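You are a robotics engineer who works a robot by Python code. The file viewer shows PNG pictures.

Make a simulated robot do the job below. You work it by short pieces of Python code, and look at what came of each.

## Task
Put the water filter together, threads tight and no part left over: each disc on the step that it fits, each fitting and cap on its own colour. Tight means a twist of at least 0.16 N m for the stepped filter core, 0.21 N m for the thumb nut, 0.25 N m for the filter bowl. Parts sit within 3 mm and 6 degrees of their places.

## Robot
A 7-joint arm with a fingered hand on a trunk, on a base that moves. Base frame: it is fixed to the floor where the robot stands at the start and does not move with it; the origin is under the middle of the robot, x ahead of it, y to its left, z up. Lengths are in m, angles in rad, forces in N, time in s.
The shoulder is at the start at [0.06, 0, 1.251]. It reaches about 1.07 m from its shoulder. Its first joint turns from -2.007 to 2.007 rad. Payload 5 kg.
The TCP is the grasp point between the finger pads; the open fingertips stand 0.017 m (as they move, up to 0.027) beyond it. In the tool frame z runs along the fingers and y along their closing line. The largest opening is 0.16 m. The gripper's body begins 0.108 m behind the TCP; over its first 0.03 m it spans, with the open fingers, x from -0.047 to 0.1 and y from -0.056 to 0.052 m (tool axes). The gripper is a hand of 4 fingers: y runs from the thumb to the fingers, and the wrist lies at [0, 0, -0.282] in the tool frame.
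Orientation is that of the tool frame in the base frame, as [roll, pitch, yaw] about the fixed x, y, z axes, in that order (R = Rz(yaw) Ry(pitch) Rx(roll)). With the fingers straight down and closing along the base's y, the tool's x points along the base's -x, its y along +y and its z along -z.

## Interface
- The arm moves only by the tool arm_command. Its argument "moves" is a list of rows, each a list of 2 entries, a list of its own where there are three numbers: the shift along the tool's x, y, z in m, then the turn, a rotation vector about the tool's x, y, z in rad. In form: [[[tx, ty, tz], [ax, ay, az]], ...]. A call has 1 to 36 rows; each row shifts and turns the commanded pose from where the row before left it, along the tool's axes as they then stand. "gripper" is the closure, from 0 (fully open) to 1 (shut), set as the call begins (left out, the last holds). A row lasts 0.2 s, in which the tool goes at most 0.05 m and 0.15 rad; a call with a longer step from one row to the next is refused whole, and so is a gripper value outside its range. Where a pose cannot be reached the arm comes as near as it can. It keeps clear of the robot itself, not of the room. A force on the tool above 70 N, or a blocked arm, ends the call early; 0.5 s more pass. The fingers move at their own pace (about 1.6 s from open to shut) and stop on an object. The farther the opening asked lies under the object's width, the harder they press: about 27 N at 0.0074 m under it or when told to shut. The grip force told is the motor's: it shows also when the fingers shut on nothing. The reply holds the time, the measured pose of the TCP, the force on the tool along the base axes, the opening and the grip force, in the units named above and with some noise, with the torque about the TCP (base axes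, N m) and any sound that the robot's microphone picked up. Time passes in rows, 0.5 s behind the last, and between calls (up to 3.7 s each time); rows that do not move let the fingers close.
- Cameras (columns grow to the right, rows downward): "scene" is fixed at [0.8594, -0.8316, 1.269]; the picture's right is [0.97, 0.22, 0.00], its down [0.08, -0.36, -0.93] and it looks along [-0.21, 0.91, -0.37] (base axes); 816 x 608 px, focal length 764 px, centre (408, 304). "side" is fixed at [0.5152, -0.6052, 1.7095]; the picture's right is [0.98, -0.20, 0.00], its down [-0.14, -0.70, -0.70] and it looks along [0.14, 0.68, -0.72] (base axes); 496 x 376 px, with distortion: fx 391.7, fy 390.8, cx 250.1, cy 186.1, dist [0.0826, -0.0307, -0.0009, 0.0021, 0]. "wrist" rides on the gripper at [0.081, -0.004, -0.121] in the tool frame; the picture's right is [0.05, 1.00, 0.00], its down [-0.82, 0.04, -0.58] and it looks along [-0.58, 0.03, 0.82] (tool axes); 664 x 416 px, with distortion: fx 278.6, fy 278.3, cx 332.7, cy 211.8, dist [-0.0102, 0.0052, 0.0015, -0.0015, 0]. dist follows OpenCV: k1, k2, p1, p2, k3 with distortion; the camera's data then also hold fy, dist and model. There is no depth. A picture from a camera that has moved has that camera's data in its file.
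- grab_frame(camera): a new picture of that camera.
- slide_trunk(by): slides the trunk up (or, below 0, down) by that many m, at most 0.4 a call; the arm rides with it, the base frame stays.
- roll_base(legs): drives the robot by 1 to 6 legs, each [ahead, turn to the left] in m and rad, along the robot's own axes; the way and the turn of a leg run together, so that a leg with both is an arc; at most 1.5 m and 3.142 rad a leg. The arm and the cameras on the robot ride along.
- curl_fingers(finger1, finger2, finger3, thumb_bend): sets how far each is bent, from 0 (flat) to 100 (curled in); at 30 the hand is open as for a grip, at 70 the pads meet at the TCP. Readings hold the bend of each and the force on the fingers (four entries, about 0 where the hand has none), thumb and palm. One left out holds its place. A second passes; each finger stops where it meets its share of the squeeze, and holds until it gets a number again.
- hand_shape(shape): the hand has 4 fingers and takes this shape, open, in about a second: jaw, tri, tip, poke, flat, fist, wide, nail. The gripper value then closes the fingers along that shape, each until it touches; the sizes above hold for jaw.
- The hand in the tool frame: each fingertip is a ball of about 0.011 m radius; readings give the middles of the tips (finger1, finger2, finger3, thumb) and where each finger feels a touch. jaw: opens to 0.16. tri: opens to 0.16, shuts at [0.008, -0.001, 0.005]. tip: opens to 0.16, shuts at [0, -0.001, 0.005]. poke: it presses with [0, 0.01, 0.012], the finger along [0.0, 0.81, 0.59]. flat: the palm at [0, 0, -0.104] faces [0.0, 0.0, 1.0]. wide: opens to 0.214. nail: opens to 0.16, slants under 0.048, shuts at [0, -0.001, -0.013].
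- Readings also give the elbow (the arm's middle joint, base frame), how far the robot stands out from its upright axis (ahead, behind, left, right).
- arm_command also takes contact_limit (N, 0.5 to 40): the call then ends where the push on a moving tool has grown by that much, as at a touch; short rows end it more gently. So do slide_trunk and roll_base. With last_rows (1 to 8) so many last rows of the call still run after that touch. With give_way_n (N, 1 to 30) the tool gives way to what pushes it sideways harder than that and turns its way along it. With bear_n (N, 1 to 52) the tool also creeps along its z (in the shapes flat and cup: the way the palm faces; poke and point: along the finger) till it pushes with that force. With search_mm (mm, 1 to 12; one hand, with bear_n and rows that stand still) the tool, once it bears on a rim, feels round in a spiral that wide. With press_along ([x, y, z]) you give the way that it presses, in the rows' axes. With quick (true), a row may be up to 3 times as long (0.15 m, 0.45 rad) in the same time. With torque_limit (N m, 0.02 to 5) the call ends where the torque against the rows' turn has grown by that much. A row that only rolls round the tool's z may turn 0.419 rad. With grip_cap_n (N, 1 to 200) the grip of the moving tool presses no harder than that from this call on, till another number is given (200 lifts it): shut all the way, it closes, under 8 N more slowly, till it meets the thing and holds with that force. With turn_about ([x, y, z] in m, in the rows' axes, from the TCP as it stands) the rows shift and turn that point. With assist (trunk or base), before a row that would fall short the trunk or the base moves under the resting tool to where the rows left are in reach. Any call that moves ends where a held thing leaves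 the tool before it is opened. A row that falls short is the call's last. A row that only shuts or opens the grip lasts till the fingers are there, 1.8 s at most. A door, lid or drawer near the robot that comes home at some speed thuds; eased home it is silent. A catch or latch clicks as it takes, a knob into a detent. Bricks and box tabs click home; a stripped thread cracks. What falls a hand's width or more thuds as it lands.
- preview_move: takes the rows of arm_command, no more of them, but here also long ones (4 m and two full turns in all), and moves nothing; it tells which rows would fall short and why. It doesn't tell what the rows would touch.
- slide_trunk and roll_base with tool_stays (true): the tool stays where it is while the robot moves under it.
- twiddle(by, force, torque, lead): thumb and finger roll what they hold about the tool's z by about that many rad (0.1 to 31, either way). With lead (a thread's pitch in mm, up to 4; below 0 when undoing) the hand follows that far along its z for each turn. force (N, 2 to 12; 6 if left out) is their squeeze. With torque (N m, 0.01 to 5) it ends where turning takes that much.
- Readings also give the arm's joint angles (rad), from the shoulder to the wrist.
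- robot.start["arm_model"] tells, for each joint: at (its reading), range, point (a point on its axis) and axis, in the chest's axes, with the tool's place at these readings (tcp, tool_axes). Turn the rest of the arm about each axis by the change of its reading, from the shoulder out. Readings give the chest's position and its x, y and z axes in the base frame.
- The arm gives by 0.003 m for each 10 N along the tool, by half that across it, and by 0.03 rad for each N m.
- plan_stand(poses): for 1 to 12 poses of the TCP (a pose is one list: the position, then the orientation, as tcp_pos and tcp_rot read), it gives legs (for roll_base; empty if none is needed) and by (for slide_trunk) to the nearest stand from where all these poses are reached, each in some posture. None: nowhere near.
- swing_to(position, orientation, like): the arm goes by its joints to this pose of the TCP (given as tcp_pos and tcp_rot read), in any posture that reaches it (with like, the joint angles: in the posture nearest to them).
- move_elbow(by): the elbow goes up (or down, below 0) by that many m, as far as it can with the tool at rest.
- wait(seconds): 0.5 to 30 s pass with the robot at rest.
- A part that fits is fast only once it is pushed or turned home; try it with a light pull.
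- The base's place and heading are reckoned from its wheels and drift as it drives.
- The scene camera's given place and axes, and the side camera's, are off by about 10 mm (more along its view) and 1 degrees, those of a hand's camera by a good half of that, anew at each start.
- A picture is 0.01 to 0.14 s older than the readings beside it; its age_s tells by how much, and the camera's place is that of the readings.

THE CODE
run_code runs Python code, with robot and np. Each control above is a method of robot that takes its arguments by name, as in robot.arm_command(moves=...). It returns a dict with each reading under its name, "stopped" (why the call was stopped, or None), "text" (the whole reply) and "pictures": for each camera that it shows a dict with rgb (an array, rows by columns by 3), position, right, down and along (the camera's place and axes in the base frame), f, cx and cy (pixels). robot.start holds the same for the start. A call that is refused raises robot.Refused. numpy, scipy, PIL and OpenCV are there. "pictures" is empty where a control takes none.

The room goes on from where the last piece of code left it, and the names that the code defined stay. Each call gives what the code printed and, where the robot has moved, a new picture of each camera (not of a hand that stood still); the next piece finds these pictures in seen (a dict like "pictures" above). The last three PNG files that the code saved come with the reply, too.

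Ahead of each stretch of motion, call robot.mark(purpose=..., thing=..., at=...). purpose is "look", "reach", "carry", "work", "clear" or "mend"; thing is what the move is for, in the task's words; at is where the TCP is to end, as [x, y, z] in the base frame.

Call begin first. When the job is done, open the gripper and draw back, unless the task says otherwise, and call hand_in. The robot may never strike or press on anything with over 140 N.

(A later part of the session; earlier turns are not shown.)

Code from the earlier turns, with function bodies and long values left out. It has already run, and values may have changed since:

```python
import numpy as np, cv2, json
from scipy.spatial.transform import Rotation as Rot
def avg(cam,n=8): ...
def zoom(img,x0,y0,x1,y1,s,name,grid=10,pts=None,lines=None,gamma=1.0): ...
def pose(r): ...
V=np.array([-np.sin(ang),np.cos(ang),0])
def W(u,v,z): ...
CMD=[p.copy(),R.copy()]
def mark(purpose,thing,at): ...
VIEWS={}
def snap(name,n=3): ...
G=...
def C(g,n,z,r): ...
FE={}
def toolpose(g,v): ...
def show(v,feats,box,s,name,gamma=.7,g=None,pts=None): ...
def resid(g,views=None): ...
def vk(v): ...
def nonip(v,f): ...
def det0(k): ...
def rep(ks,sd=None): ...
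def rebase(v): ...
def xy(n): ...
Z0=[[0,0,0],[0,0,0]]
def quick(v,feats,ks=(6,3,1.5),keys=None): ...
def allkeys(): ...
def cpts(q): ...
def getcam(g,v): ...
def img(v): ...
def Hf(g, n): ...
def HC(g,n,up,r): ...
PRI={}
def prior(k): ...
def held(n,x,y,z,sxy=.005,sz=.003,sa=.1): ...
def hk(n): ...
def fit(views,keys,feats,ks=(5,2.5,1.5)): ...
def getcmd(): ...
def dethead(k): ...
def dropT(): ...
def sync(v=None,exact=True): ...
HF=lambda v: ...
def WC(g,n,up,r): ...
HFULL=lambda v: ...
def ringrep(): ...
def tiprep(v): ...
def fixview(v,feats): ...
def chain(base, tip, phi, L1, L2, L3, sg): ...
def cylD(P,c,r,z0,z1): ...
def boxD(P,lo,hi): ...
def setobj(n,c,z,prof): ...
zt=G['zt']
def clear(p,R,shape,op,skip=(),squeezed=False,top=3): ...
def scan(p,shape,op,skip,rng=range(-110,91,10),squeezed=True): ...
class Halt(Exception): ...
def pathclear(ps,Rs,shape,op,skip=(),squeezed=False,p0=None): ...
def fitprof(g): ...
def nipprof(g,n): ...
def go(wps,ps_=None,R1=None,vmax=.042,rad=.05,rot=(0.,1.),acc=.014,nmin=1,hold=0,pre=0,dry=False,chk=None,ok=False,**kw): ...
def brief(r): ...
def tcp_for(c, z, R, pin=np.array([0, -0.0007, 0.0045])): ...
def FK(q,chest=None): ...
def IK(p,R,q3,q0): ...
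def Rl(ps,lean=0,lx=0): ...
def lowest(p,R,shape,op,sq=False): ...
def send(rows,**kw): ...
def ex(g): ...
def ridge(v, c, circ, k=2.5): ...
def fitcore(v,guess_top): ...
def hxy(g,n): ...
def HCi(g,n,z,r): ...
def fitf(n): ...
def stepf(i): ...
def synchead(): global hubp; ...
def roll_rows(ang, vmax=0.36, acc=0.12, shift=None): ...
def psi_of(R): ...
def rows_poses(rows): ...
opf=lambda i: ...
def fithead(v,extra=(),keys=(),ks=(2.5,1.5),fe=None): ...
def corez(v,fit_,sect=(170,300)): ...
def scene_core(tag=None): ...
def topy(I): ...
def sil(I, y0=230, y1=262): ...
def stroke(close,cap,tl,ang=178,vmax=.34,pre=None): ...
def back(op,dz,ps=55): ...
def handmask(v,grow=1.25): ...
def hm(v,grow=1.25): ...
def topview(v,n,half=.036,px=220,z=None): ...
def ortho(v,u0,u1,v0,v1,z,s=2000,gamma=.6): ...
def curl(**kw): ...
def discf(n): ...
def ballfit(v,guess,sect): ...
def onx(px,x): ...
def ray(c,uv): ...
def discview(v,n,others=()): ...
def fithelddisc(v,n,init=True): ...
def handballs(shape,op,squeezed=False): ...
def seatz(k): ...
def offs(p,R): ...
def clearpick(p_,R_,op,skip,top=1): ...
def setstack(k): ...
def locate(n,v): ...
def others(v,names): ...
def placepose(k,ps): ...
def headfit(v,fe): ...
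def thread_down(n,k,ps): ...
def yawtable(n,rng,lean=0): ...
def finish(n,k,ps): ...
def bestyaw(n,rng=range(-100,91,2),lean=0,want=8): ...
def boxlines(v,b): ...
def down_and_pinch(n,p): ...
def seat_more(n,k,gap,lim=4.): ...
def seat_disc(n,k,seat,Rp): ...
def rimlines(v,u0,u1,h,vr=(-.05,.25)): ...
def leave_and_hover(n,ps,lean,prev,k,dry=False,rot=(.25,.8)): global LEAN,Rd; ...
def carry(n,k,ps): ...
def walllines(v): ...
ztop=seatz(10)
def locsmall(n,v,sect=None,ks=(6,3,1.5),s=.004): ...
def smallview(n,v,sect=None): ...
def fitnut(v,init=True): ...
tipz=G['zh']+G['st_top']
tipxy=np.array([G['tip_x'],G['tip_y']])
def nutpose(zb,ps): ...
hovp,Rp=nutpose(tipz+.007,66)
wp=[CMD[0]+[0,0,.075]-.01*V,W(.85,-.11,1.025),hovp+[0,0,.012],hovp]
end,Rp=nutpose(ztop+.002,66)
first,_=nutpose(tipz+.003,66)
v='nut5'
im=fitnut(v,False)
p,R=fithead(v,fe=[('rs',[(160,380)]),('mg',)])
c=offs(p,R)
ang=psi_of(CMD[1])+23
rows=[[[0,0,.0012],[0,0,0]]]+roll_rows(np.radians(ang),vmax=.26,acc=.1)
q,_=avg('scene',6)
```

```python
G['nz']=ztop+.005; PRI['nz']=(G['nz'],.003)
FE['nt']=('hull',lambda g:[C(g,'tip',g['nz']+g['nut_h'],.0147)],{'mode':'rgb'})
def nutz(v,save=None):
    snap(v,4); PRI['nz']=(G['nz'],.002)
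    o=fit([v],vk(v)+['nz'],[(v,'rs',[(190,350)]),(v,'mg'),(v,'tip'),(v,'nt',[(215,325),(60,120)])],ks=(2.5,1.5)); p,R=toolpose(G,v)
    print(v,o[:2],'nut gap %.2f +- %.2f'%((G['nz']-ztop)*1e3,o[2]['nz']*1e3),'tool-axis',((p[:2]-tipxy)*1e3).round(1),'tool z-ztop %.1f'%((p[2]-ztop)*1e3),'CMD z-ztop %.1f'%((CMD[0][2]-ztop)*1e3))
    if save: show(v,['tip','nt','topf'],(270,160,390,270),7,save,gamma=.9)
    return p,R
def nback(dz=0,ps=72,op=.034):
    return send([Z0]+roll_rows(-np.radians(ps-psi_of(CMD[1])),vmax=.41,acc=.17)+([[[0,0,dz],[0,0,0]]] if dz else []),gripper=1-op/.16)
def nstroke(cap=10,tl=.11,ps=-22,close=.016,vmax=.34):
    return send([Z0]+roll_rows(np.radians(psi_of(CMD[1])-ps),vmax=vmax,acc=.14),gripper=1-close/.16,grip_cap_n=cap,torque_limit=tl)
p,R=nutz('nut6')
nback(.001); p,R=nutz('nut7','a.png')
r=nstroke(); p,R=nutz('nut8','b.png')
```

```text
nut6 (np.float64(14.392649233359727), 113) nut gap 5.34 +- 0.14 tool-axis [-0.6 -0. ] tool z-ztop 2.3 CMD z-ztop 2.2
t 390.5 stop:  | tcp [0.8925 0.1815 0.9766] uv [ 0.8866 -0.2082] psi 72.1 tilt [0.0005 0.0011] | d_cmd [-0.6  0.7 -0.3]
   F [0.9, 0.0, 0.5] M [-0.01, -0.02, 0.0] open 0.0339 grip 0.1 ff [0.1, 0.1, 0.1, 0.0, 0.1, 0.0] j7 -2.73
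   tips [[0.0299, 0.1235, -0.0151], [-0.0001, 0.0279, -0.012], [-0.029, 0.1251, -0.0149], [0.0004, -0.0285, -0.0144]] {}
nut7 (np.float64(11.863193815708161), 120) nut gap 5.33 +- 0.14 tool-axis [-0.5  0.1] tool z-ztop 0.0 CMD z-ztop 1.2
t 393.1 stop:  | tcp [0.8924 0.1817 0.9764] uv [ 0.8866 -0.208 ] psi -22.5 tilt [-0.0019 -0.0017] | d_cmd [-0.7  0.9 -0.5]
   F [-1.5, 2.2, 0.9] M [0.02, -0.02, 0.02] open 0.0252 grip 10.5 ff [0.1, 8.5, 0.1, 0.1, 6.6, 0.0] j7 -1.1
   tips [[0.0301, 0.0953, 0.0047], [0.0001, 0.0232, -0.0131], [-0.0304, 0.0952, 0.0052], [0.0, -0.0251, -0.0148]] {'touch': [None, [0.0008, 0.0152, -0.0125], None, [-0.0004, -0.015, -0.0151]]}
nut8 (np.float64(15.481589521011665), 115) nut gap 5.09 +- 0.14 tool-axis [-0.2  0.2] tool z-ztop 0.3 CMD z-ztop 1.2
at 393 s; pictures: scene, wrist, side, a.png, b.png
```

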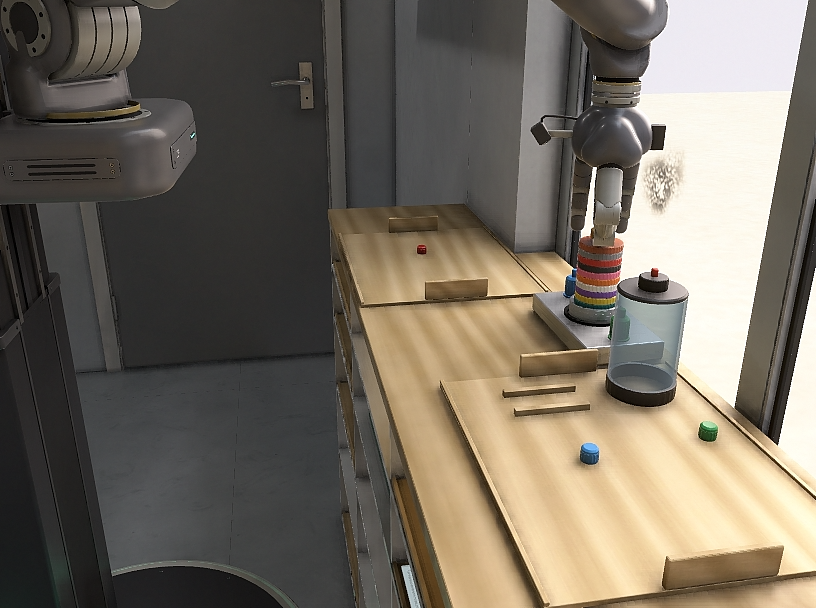

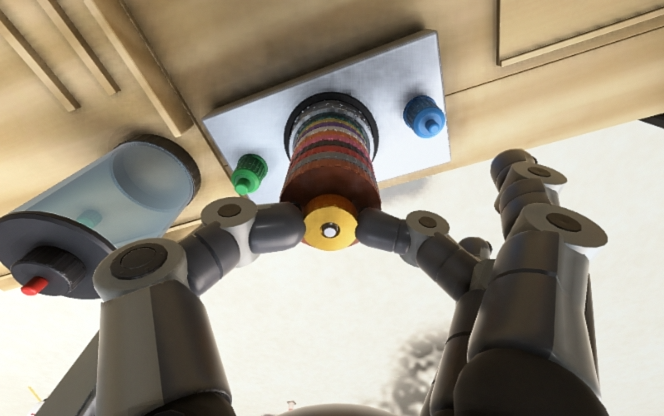

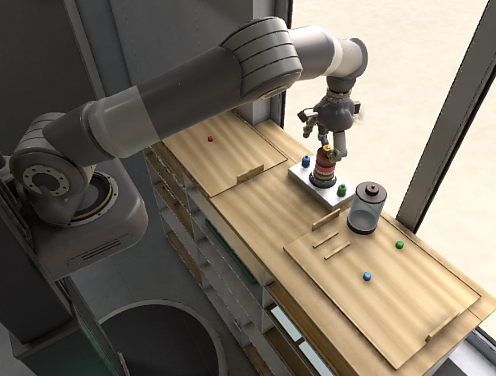

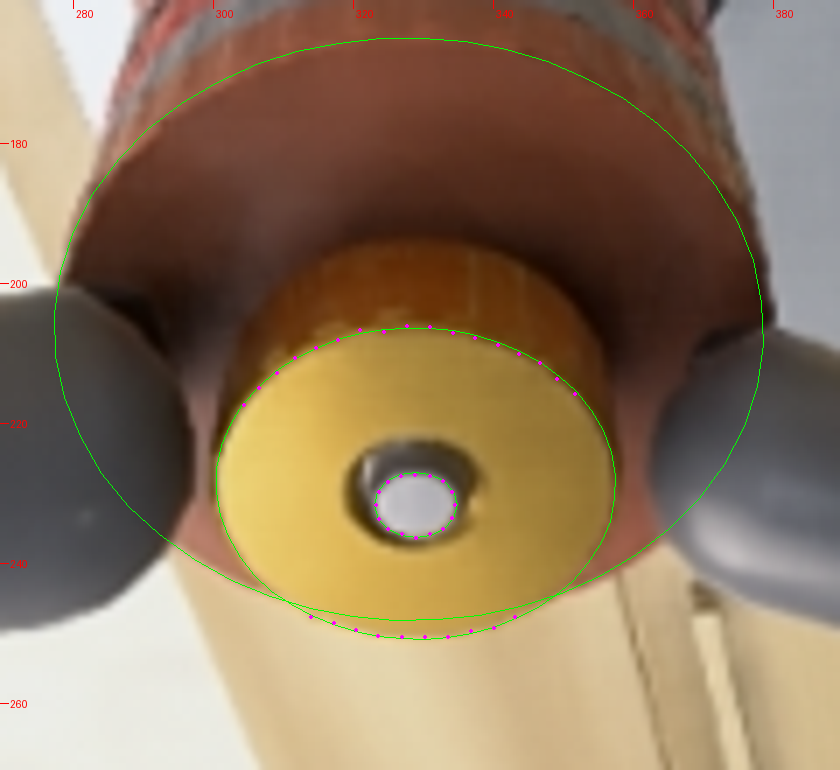

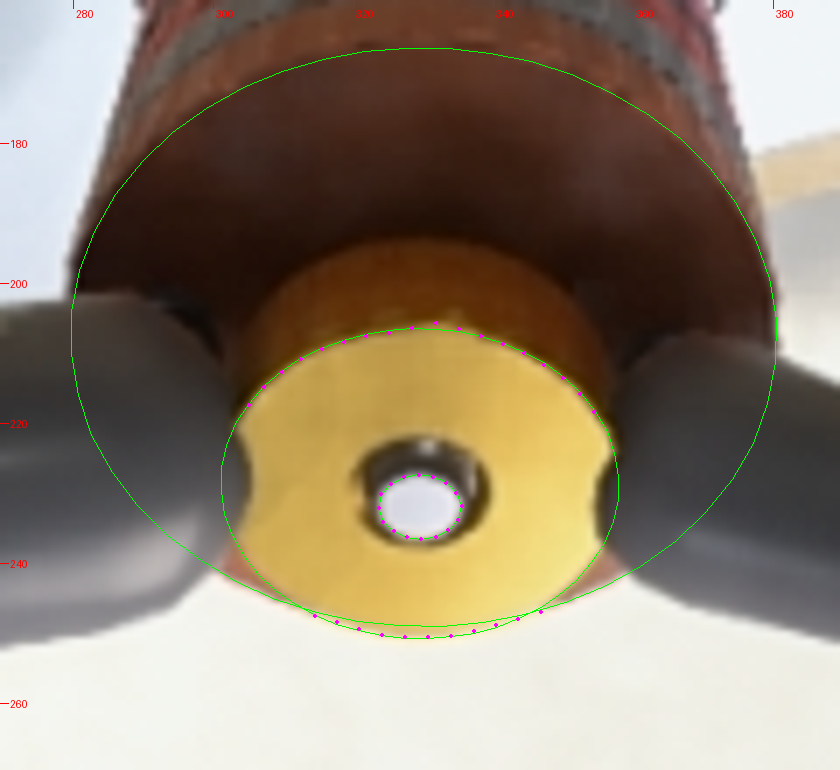

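```python
NS=[2]
def cycle(dz=0,**kw):
    nback(dz); r=nstroke(**kw); NS[0]+=1; p,R=nutz('nut_s%d'%NS[0],'b.png'); return r,p
import io,contextlib
def qcycle(dz=0,**kw):
    b=io.StringIO()
    try:
        with contextlib.redirect_stdout(b): r,p=cycle(dz,**kw)
    except BaseException:
        print(b.getvalue()); raise
    print(NS[0],'t',r['clock'],'psi %.0f'%psi_of(pose(r)[1]),'F',r['contact_force'],'Mz',r['moment'][2],'ff',r['finger forces'][1],r['finger forces'][4],'op',r['opening'],r['stopped'] or '','|',b.getvalue().strip().split('\n')[-1].split(')',2)[-1]); return r,p
for i in range(3):
    r,p=qcycle()
    if r['stopped']: break
```

```text
3 t 397.8 psi -22 F [-1.7, 1.9, 0.3] Mz 0.01 ff 8.9 6.6 op 0.0239  |  nut gap 4.75 +- 0.15 tool-axis [-0.7  0.5] tool z-ztop 0.3 CMD z-ztop 1.2
4 t 403.2 psi -22 F [-2.0, 2.2, -0.5] Mz 0.0 ff 8.8 6.9 op 0.0243  |  nut gap 4.52 +- 0.16 tool-axis [-0.3  0.5] tool z-ztop -0.1 CMD z-ztop 1.2
5 t 408.0 psi -22 F [-1.6, 2.7, 0.1] Mz 0.04 ff 8.8 6.2 op 0.0246  |  nut gap 4.26 +- 0.16 tool-axis [-0.4  0.4] tool z-ztop 0.1 CMD z-ztop 1.2
at 408 s; pictures: scene, wrist, side, b.png
```

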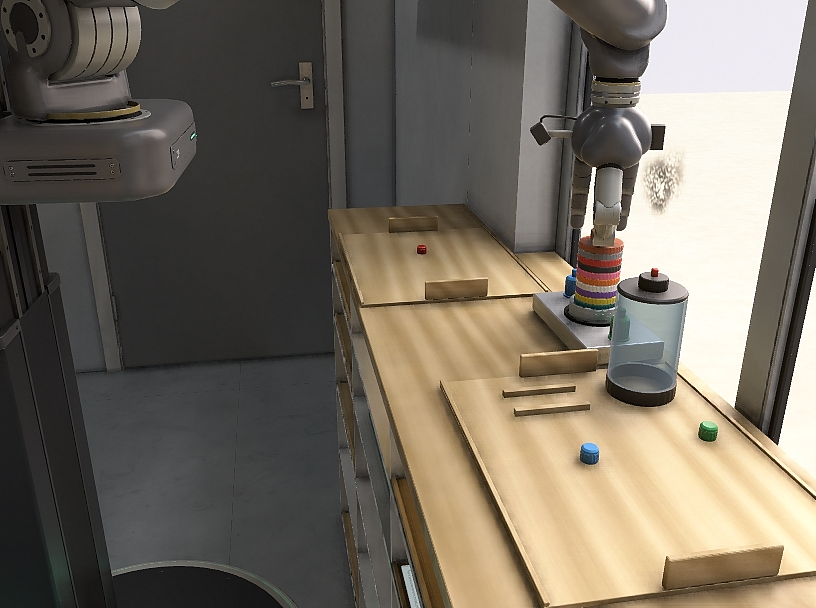

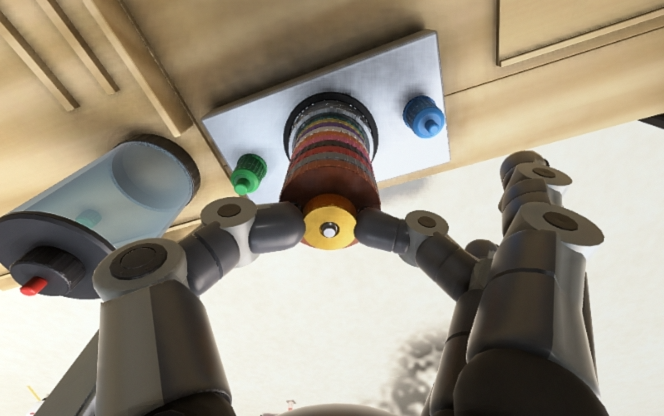

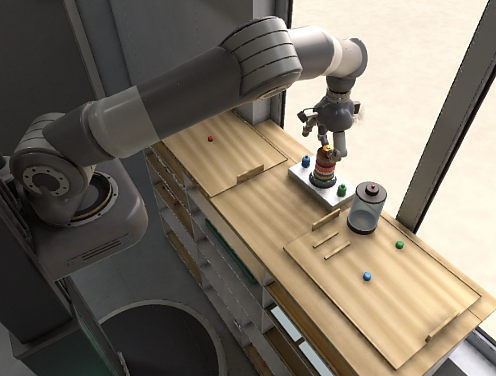

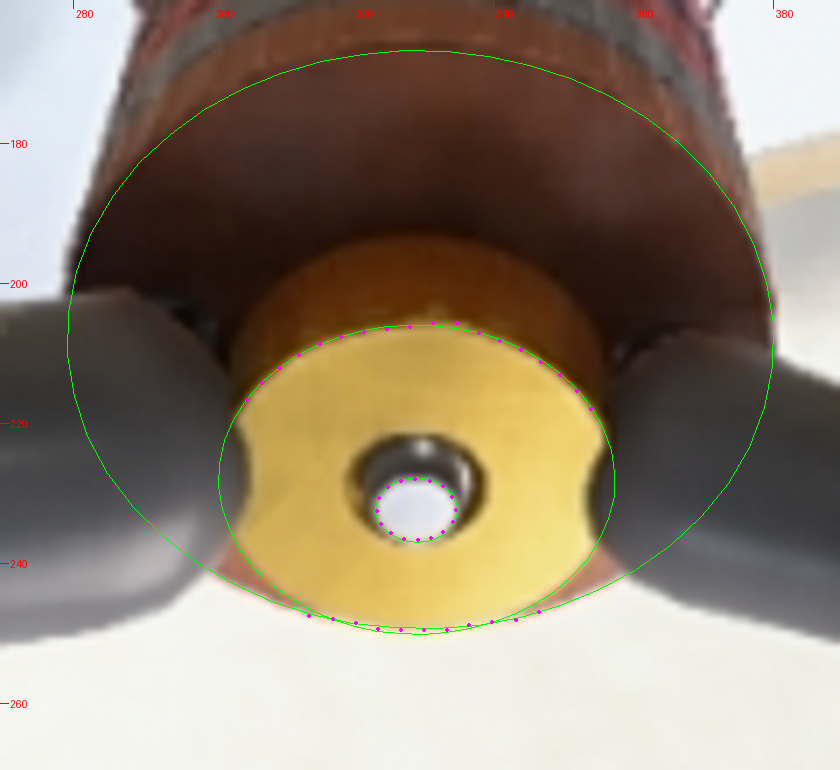

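```python
for i in range(7):
    r,p=qcycle(.0007 if i==1 else 0)
    if r['stopped'] or r['moment'][2]>.09: break
```

```text
6 t 413.1 psi -22 F [-2.2, 2.2, -0.1] Mz 0.05 ff 8.9 6.5 op 0.0237  |  nut gap 3.95 +- 0.16 tool-axis [-0.6  0.5] tool z-ztop 0.0 CMD z-ztop 1.2
7 t 418.0 psi -22 F [-1.5, 2.3, 1.0] Mz 0.06 ff 8.7 6.7 op 0.0241  |  nut gap 3.68 +- 0.15 tool-axis [-0.8  0.5] tool z-ztop -0.5 CMD z-ztop 0.5
8 t 423.1 psi -22 F [-1.4, 3.3, -0.9] Mz 0.02 ff 9.2 7.1 op 0.0236  |  nut gap 3.55 +- 0.15 tool-axis [0.2 0.6] tool z-ztop -1.1 CMD z-ztop 0.5
9 t 427.8 psi -22 F [-0.9, 2.2, -0.1] Mz 0.04 ff 8.7 6.9 op 0.0237  |  nut gap 3.46 +- 0.15 tool-axis [-0.5  0.4] tool z-ztop -1.0 CMD z-ztop 0.5
10 t 432.8 psi -23 F [-1.3, 2.4, 0.1] Mz 0.0 ff 8.7 6.2 op 0.0237  |  nut gap 3.05 +- 0.17 tool-axis [0.1 0.6] tool z-ztop -0.9 CMD z-ztop 0.5
11 t 438.0 psi -22 F [-1.0, 1.8, 0.2] Mz 0.02 ff 9.1 6.5 op 0.0239  |  nut gap 2.67 +- 0.17 tool-axis [0.  0.7] tool z-ztop -0.5 CMD z-ztop 0.5
12 t 443.3 psi -22 F [-1.3, 2.2, -0.2] Mz 0.04 ff 8.9 7.1 op 0.0237  |  nut gap 2.13 +- 0.15 tool-axis [-0.8  0.4] tool z-ztop -0.7 CMD z-ztop 0.5
at 443 s; pictures: scene, wrist, side, b.png
```

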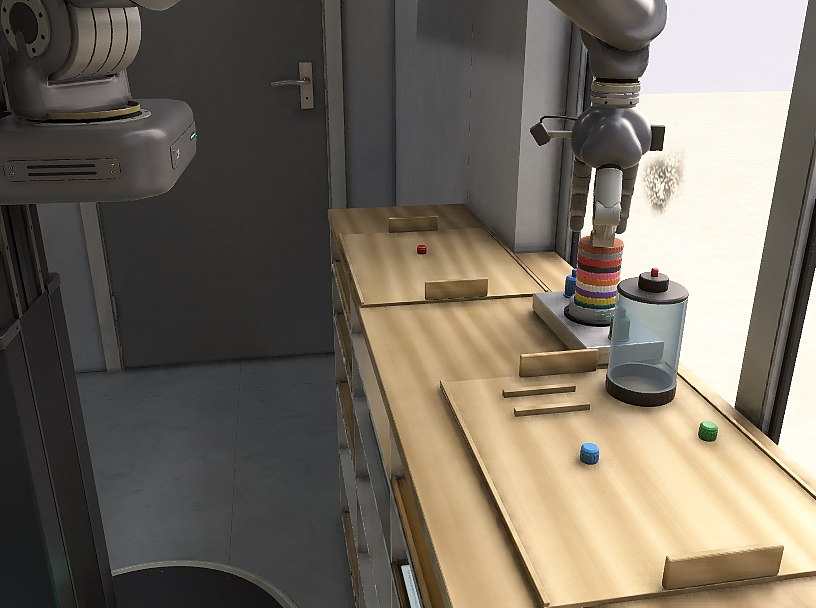

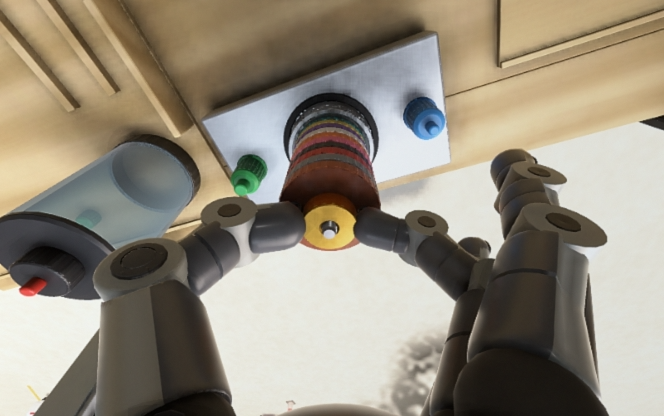

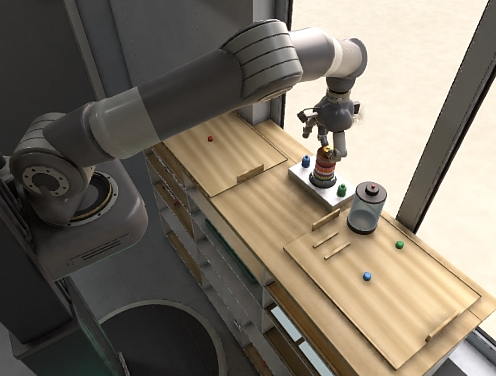

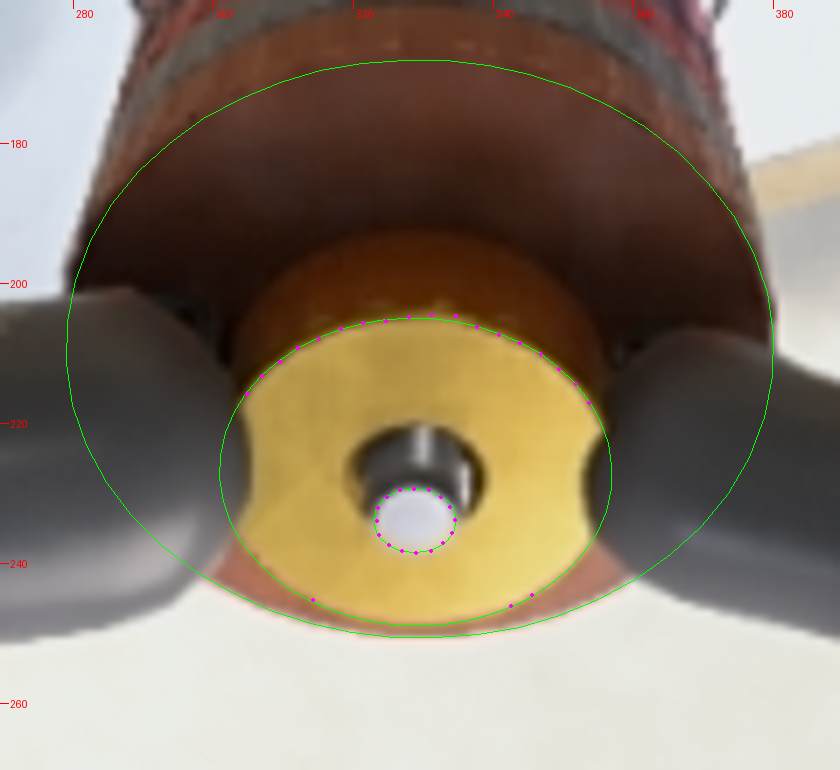

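```python
for i in range(5):
    r,p=qcycle(.0006 if i==0 else 0)
    if r['stopped'] or r['moment'][2]>.09: break
```

```text
13 t 448.7 psi -22 F [-0.9, 2.4, 0.3] Mz 0.01 ff 9.3 6.8 op 0.0242  |  nut gap 1.77 +- 0.15 tool-axis [-0.3  0.5] tool z-ztop -1.3 CMD z-ztop -0.1
14 t 454.1 psi -22 F [-1.3, 2.5, 0.0] Mz 0.04 ff 9.1 6.5 op 0.0239  |  nut gap 1.41 +- 0.14 tool-axis [-0.4  0.2] tool z-ztop -0.9 CMD z-ztop -0.1
15 t 459.3 psi -23 F [0.1, 2.4, -0.1] Mz 0.03 ff 8.5 6.1 op 0.0252  |  nut gap 1.06 +- 0.13 tool-axis [-0.1  0.3] tool z-ztop -1.3 CMD z-ztop -0.1
16 t 464.4 psi -22 F [-1.7, 3.4, 0.2] Mz 0.07 ff 8.7 5.3 op 0.0216  |  nut gap 0.80 +- 0.14 tool-axis [-0.5  0.5] tool z-ztop -0.7 CMD z-ztop -0.1
17 t 470.1 psi -21 F [-2.9, 0.4, 0.1] Mz 0.15 ff 9.9 7.9 op 0.0241 stopped in row 8: the torque grew by the amount asked; the commanded pose is now the measured one |  nut gap 0.69 +- 0.14 tool-axis [-0.4  0.4] tool z-ztop 0.3 CMD z-ztop 1.0
at 470 s; pictures: scene, wrist, side, b.png
```

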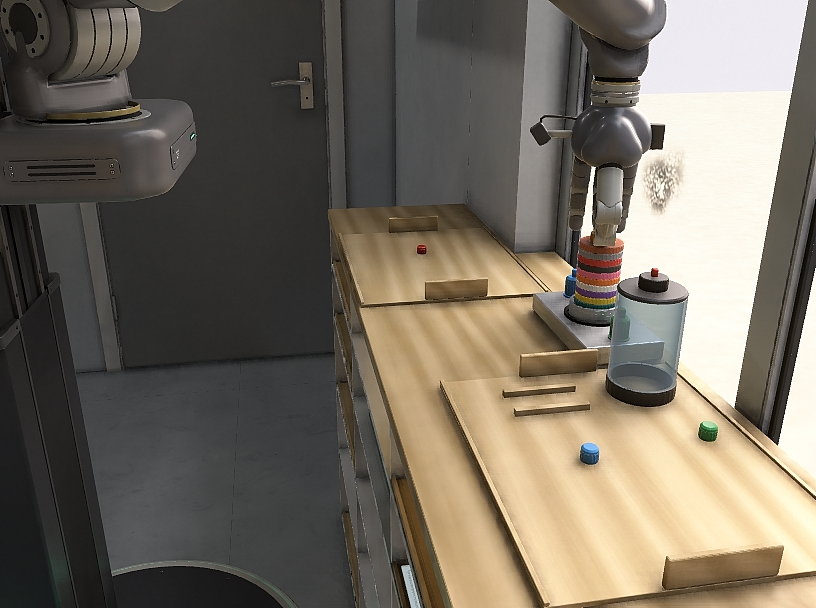

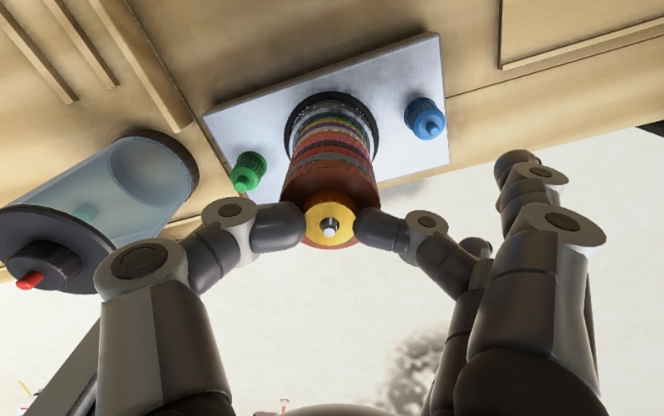

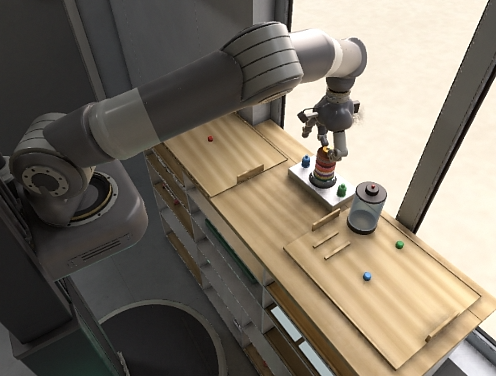

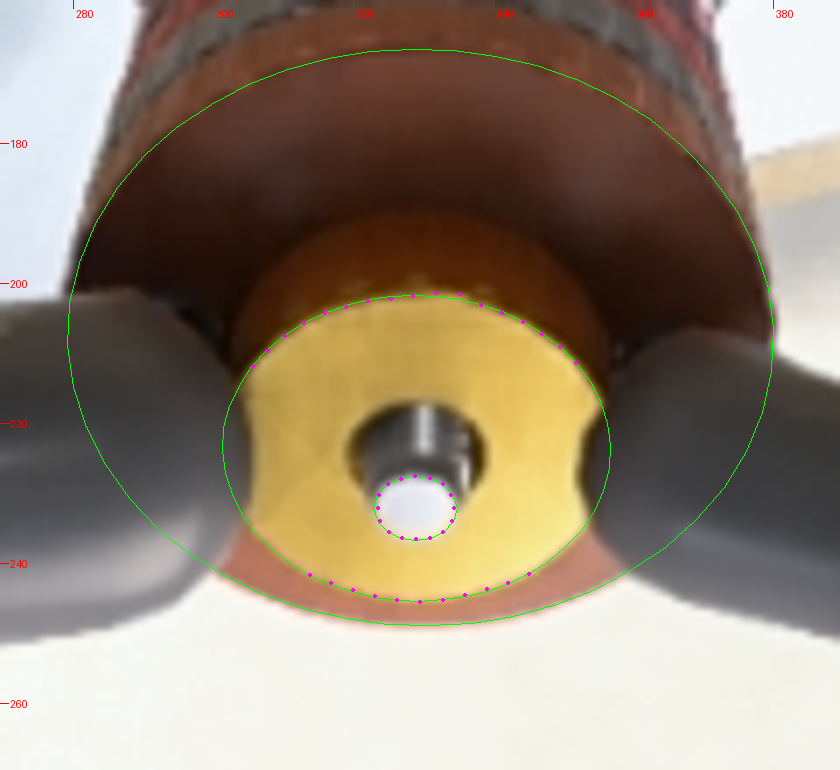

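```python
r_=robot.grab_frame(camera='side'); print([k for k in r_])
CMD[:]=getcmd(); print(CMD[0],psi_of(CMD[1]))
tgt=np.array([.8932,.1806,ztop-.0006]); Rt_=Rl(52)
rows=[Z0]+roll_rows(-np.radians(52-psi_of(CMD[1])),vmax=.41,acc=.17)
R_=CMD[1].copy()
for t,a in rows: R_=R_@Rot.from_rotvec(a).as_matrix()
rows.append([[float(x) for x in R_.T@(tgt-CMD[0])],[float(x) for x in Rot.from_matrix(R_.T@Rt_).as_rotvec()]]); print(rows[-1])
r=send(rows,gripper=1-.034/.16); p,R=nutz('nut_f0','a.png')
```

```text
['stopped', 'text', 'taken', 'pictures']
[0.8928 0.1819 0.9764] -20.886479178749436
[[0.0011675105440892622, -0.0007056164342218712, 0.0012212267894471333], [-0.004109413930394159, -0.0035644530716483704, 6.643593827131005e-06]]
t 472.7 stop:  | tcp [0.8938 0.1806 0.9754] uv [ 0.8874 -0.2096] psi 52.0 tilt [-0.0034 -0.0033] | d_cmd [0.6 0.  0.2]
   F [-0.3, 0.0, 0.2] M [0.05, 0.0, 0.0] open 0.0331 grip 0.1 ff [0.0, 0.2, 0.0, 0.1, 0.0, 0.1] j7 -2.384
   tips [[0.0301, 0.1242, -0.0148], [0.0003, 0.0277, -0.012], [-0.0298, 0.1253, -0.0148], [0.0003, -0.0295, -0.0142]] {}
nut_f0 (np.float64(12.088188107694895), 118) nut gap 0.76 +- 0.14 tool-axis [ 0.1 -1.3] tool z-ztop -1.4 CMD z-ztop -0.6
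at 473 s; pictures: scene, wrist, side, a.png
```

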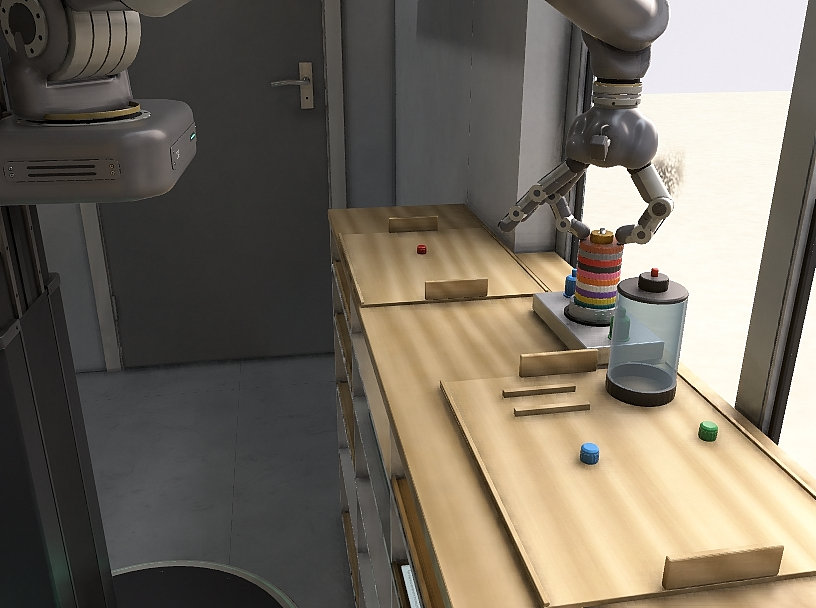

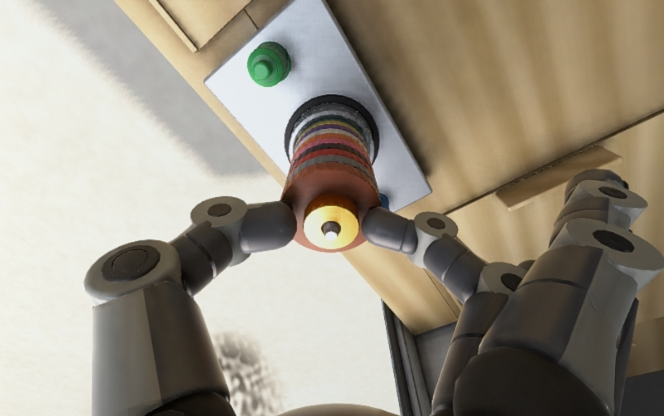

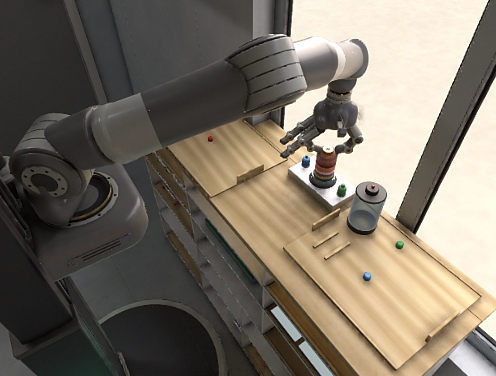

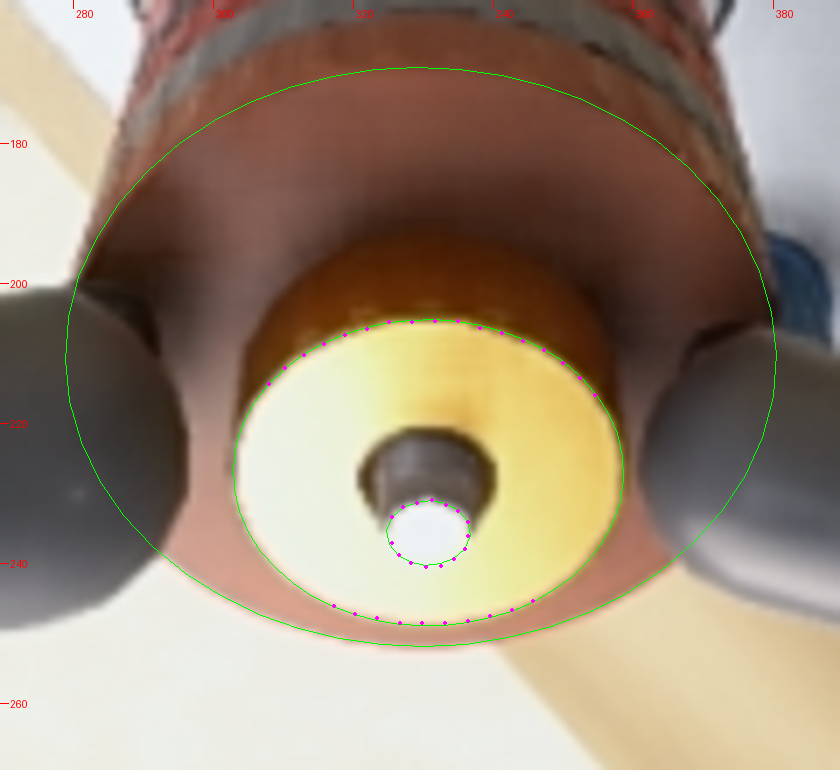

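```python
rows=[[[float(x) for x in CMD[1].T@np.array([-.0002,.0011,0])],[0,0,0]],Z0]+[[[0,0,0],[0,0,.06]]]*18
r=send(rows,gripper=1-.010/.16,grip_cap_n=20,torque_limit=.22)
p,R=nutz('nut_f1','a.png')
```

```text
t 474.6 stop: stopped in row 6: the torque grew by the amount asked; the commanded pose is now the measu | tcp [0.8927 0.1814 0.9755] uv [ 0.8868 -0.2084] psi 41.4 tilt [-0.0015  0.0006] | d_cmd [-0.3 -0.3  0.3]
   F [-0.1, -0.5, 0.3] M [-0.01, -0.01, 0.17] open 0.0243 grip 19.8 ff [0.1, 16.8, 0.0, 0.1, 16.3, 0.0] j7 -2.196
   tips [[0.0299, 0.0962, 0.004], [-0.0002, 0.0221, -0.013], [-0.03, 0.0953, 0.0039], [0.0004, -0.0245, -0.0149]] {'touch': [None, [-0.0008, 0.0131, -0.0129], None, [0.0013, -0.0152, -0.0136]]}
nut_f1 (np.float64(10.069008662279748), 112) nut gap 0.91 +- 0.16 tool-axis [-0.3  0.1] tool z-ztop -2.0 CMD z-ztop -0.3
at 475 s; pictures: scene, wrist, side, a.png
```

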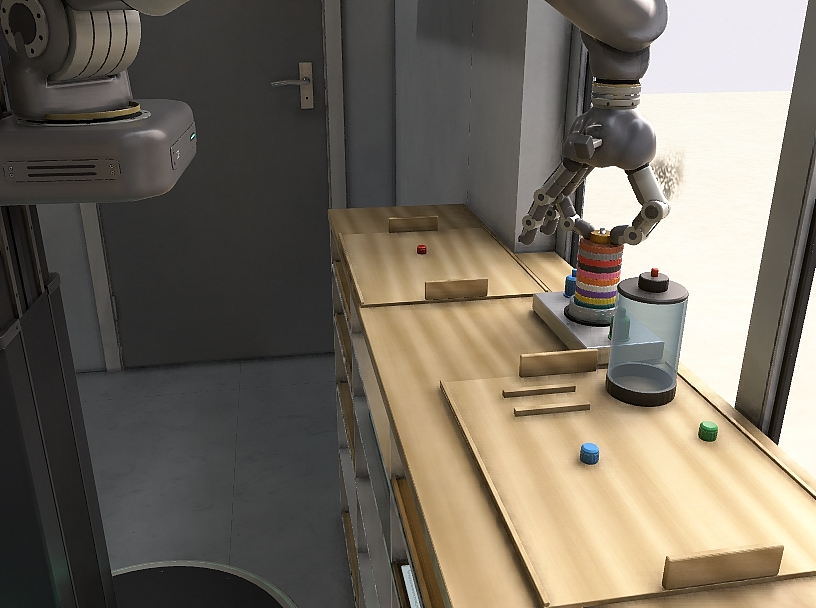

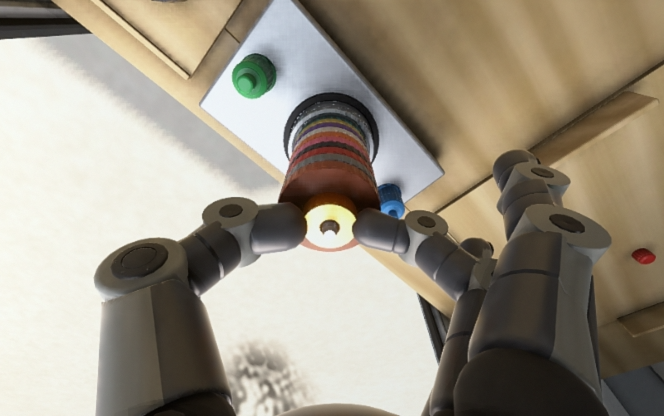

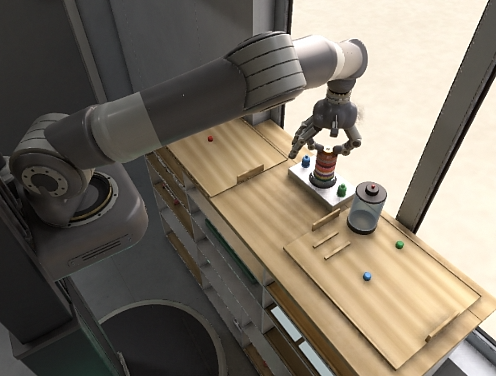

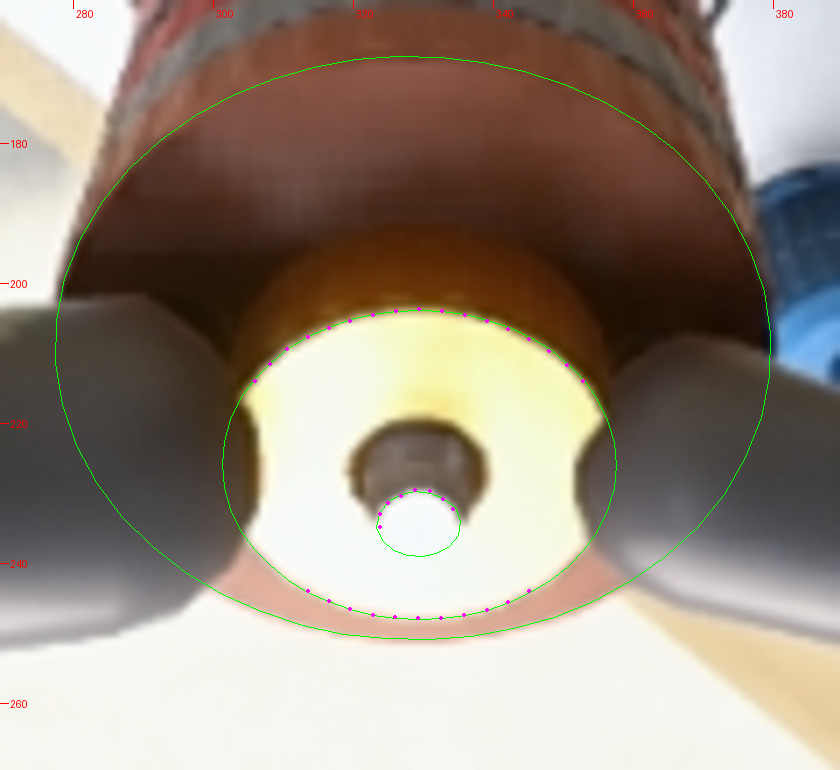

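```python
CMD[:]=getcmd()
for i in range(5):
    r=send([[[0,0,0],[0,0,.028]]]*3+[Z0],torque_limit=.16)
    if r['moment'][2]>=.255 or r['stopped']: break
v='nut_f2'; snap(v); p,R=headfit(v,[('rs',[(170,370)]),('mg',)])
```

```text
t 475.6 stop:  | tcp [0.8926 0.1815 0.9754] uv [ 0.8867 -0.2083] psi 36.9 tilt [0.0019 0.0001] | d_cmd [-0.4 -0.   0.8]
   F [0.2, -0.6, -1.2] M [0.01, -0.04, 0.24] open 0.0243 grip 19.7 ff [0.1, 17.3, 0.1, 0.0, 17.3, 0.0] j7 -2.115
   tips [[0.0298, 0.0939, 0.0049], [-0.0002, 0.0221, -0.013], [-0.03, 0.0942, 0.0042], [0.0004, -0.0245, -0.0149]] {'touch': [None, [-0.001, 0.0144, -0.0121], None, [0.0009, -0.015, -0.0138]]}
t 476.4 stop:  | tcp [0.8926 0.1814 0.9754] uv [ 0.8867 -0.2084] psi 32.1 tilt [ 0.0022 -0.0014] | d_cmd [-0.4 -0.1  0.8]
   F [0.2, 0.1, 0.0] M [-0.01, -0.01, 0.31] open 0.0243 grip 19.9 ff [0.0, 17.8, 0.1, 0.0, 17.5, 0.1] j7 -2.032
   tips [[0.0298, 0.0939, 0.0049], [-0.0002, 0.0221, -0.013], [-0.03, 0.0942, 0.0042], [0.0004, -0.0245, -0.0149]] {'touch': [None, [-0.0007, 0.0145, -0.0122], None, [0.0011, -0.016, -0.0138]]}
nut_f2 (np.float64(8.481574667414051), 83) head moved [np.float64(0.02), np.float64(-0.17), np.float64(0.31)] tool-CMD [-0.7 -0.  -0.8]
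hub uv 0.8864811635050998 -0.20813484233577614 ang -0.007889716512349536 core_z 0.0
at 476 s; pictures: scene, wrist, side
```

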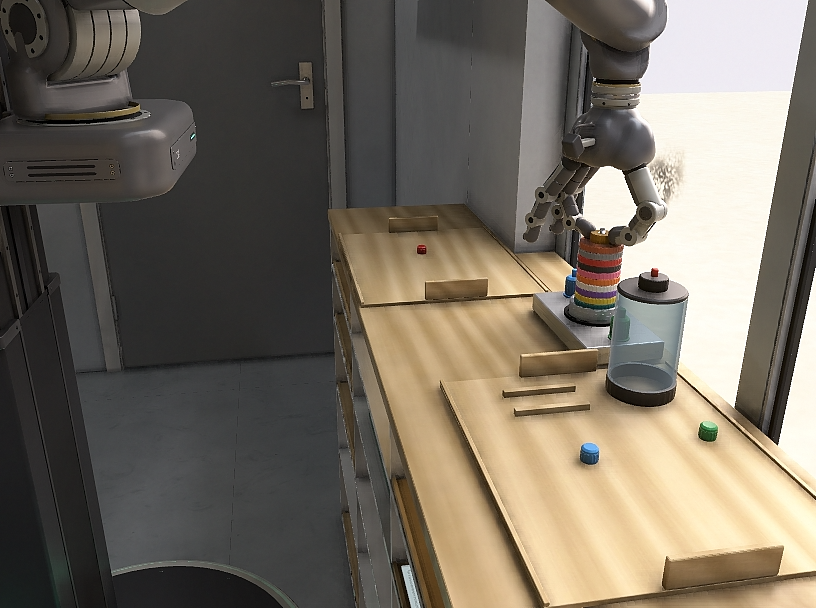

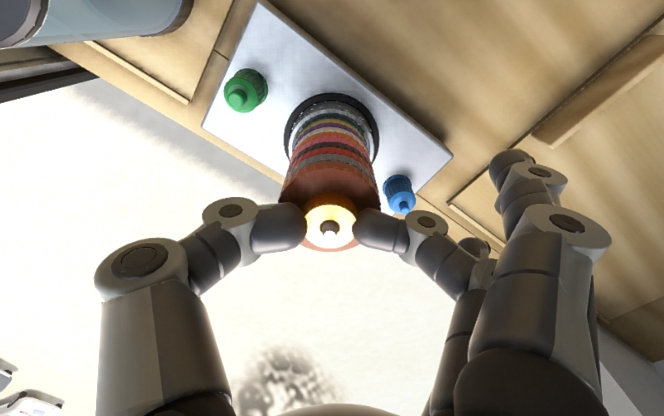

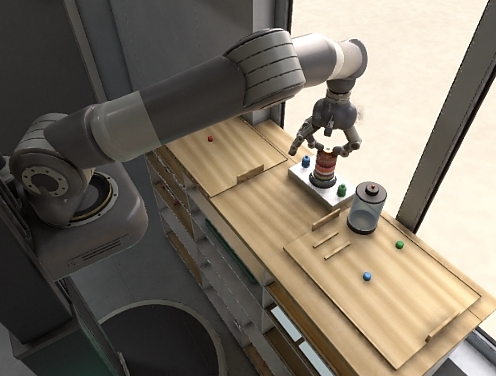

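```python
print(list(VIEWS)[45:90])
a=ortho('gf0',.58,.95,-.60,-.30,zt+.004,s=2400,gamma=.8); a.save('a.png')
b=ortho('S',.58,.95,-.60,-.30,zt+.004,s=2400,gamma=1.) if True else None; b.save('b.png')
```

```text
['bf4', 'gc0', 'gc1', 'gc2', 'gc3', 'co0', 'co1', 'co2', 'co3', 'co4', 'co5', 'co6', 'co7', 'co8', 'co9', 'co10', 'co11', 'teal0', 'teal1', 'teal2', 'teal3', 'teal4', 'teal5', 'teal6', 'teal7', 'teal8', 'teal9', 'teal10', 'teal11', 'teal12', 'teal13', 'yellow0', 'yellow1', 'yellow2', 'yellow3', 'yellow4', 'yellow5', 'purple0', 'purple1', 'purple3', 'purple4', 'purple5', 'white0', 'white1', 'white3']
at 476 s; pictures: a.png, b.png
```

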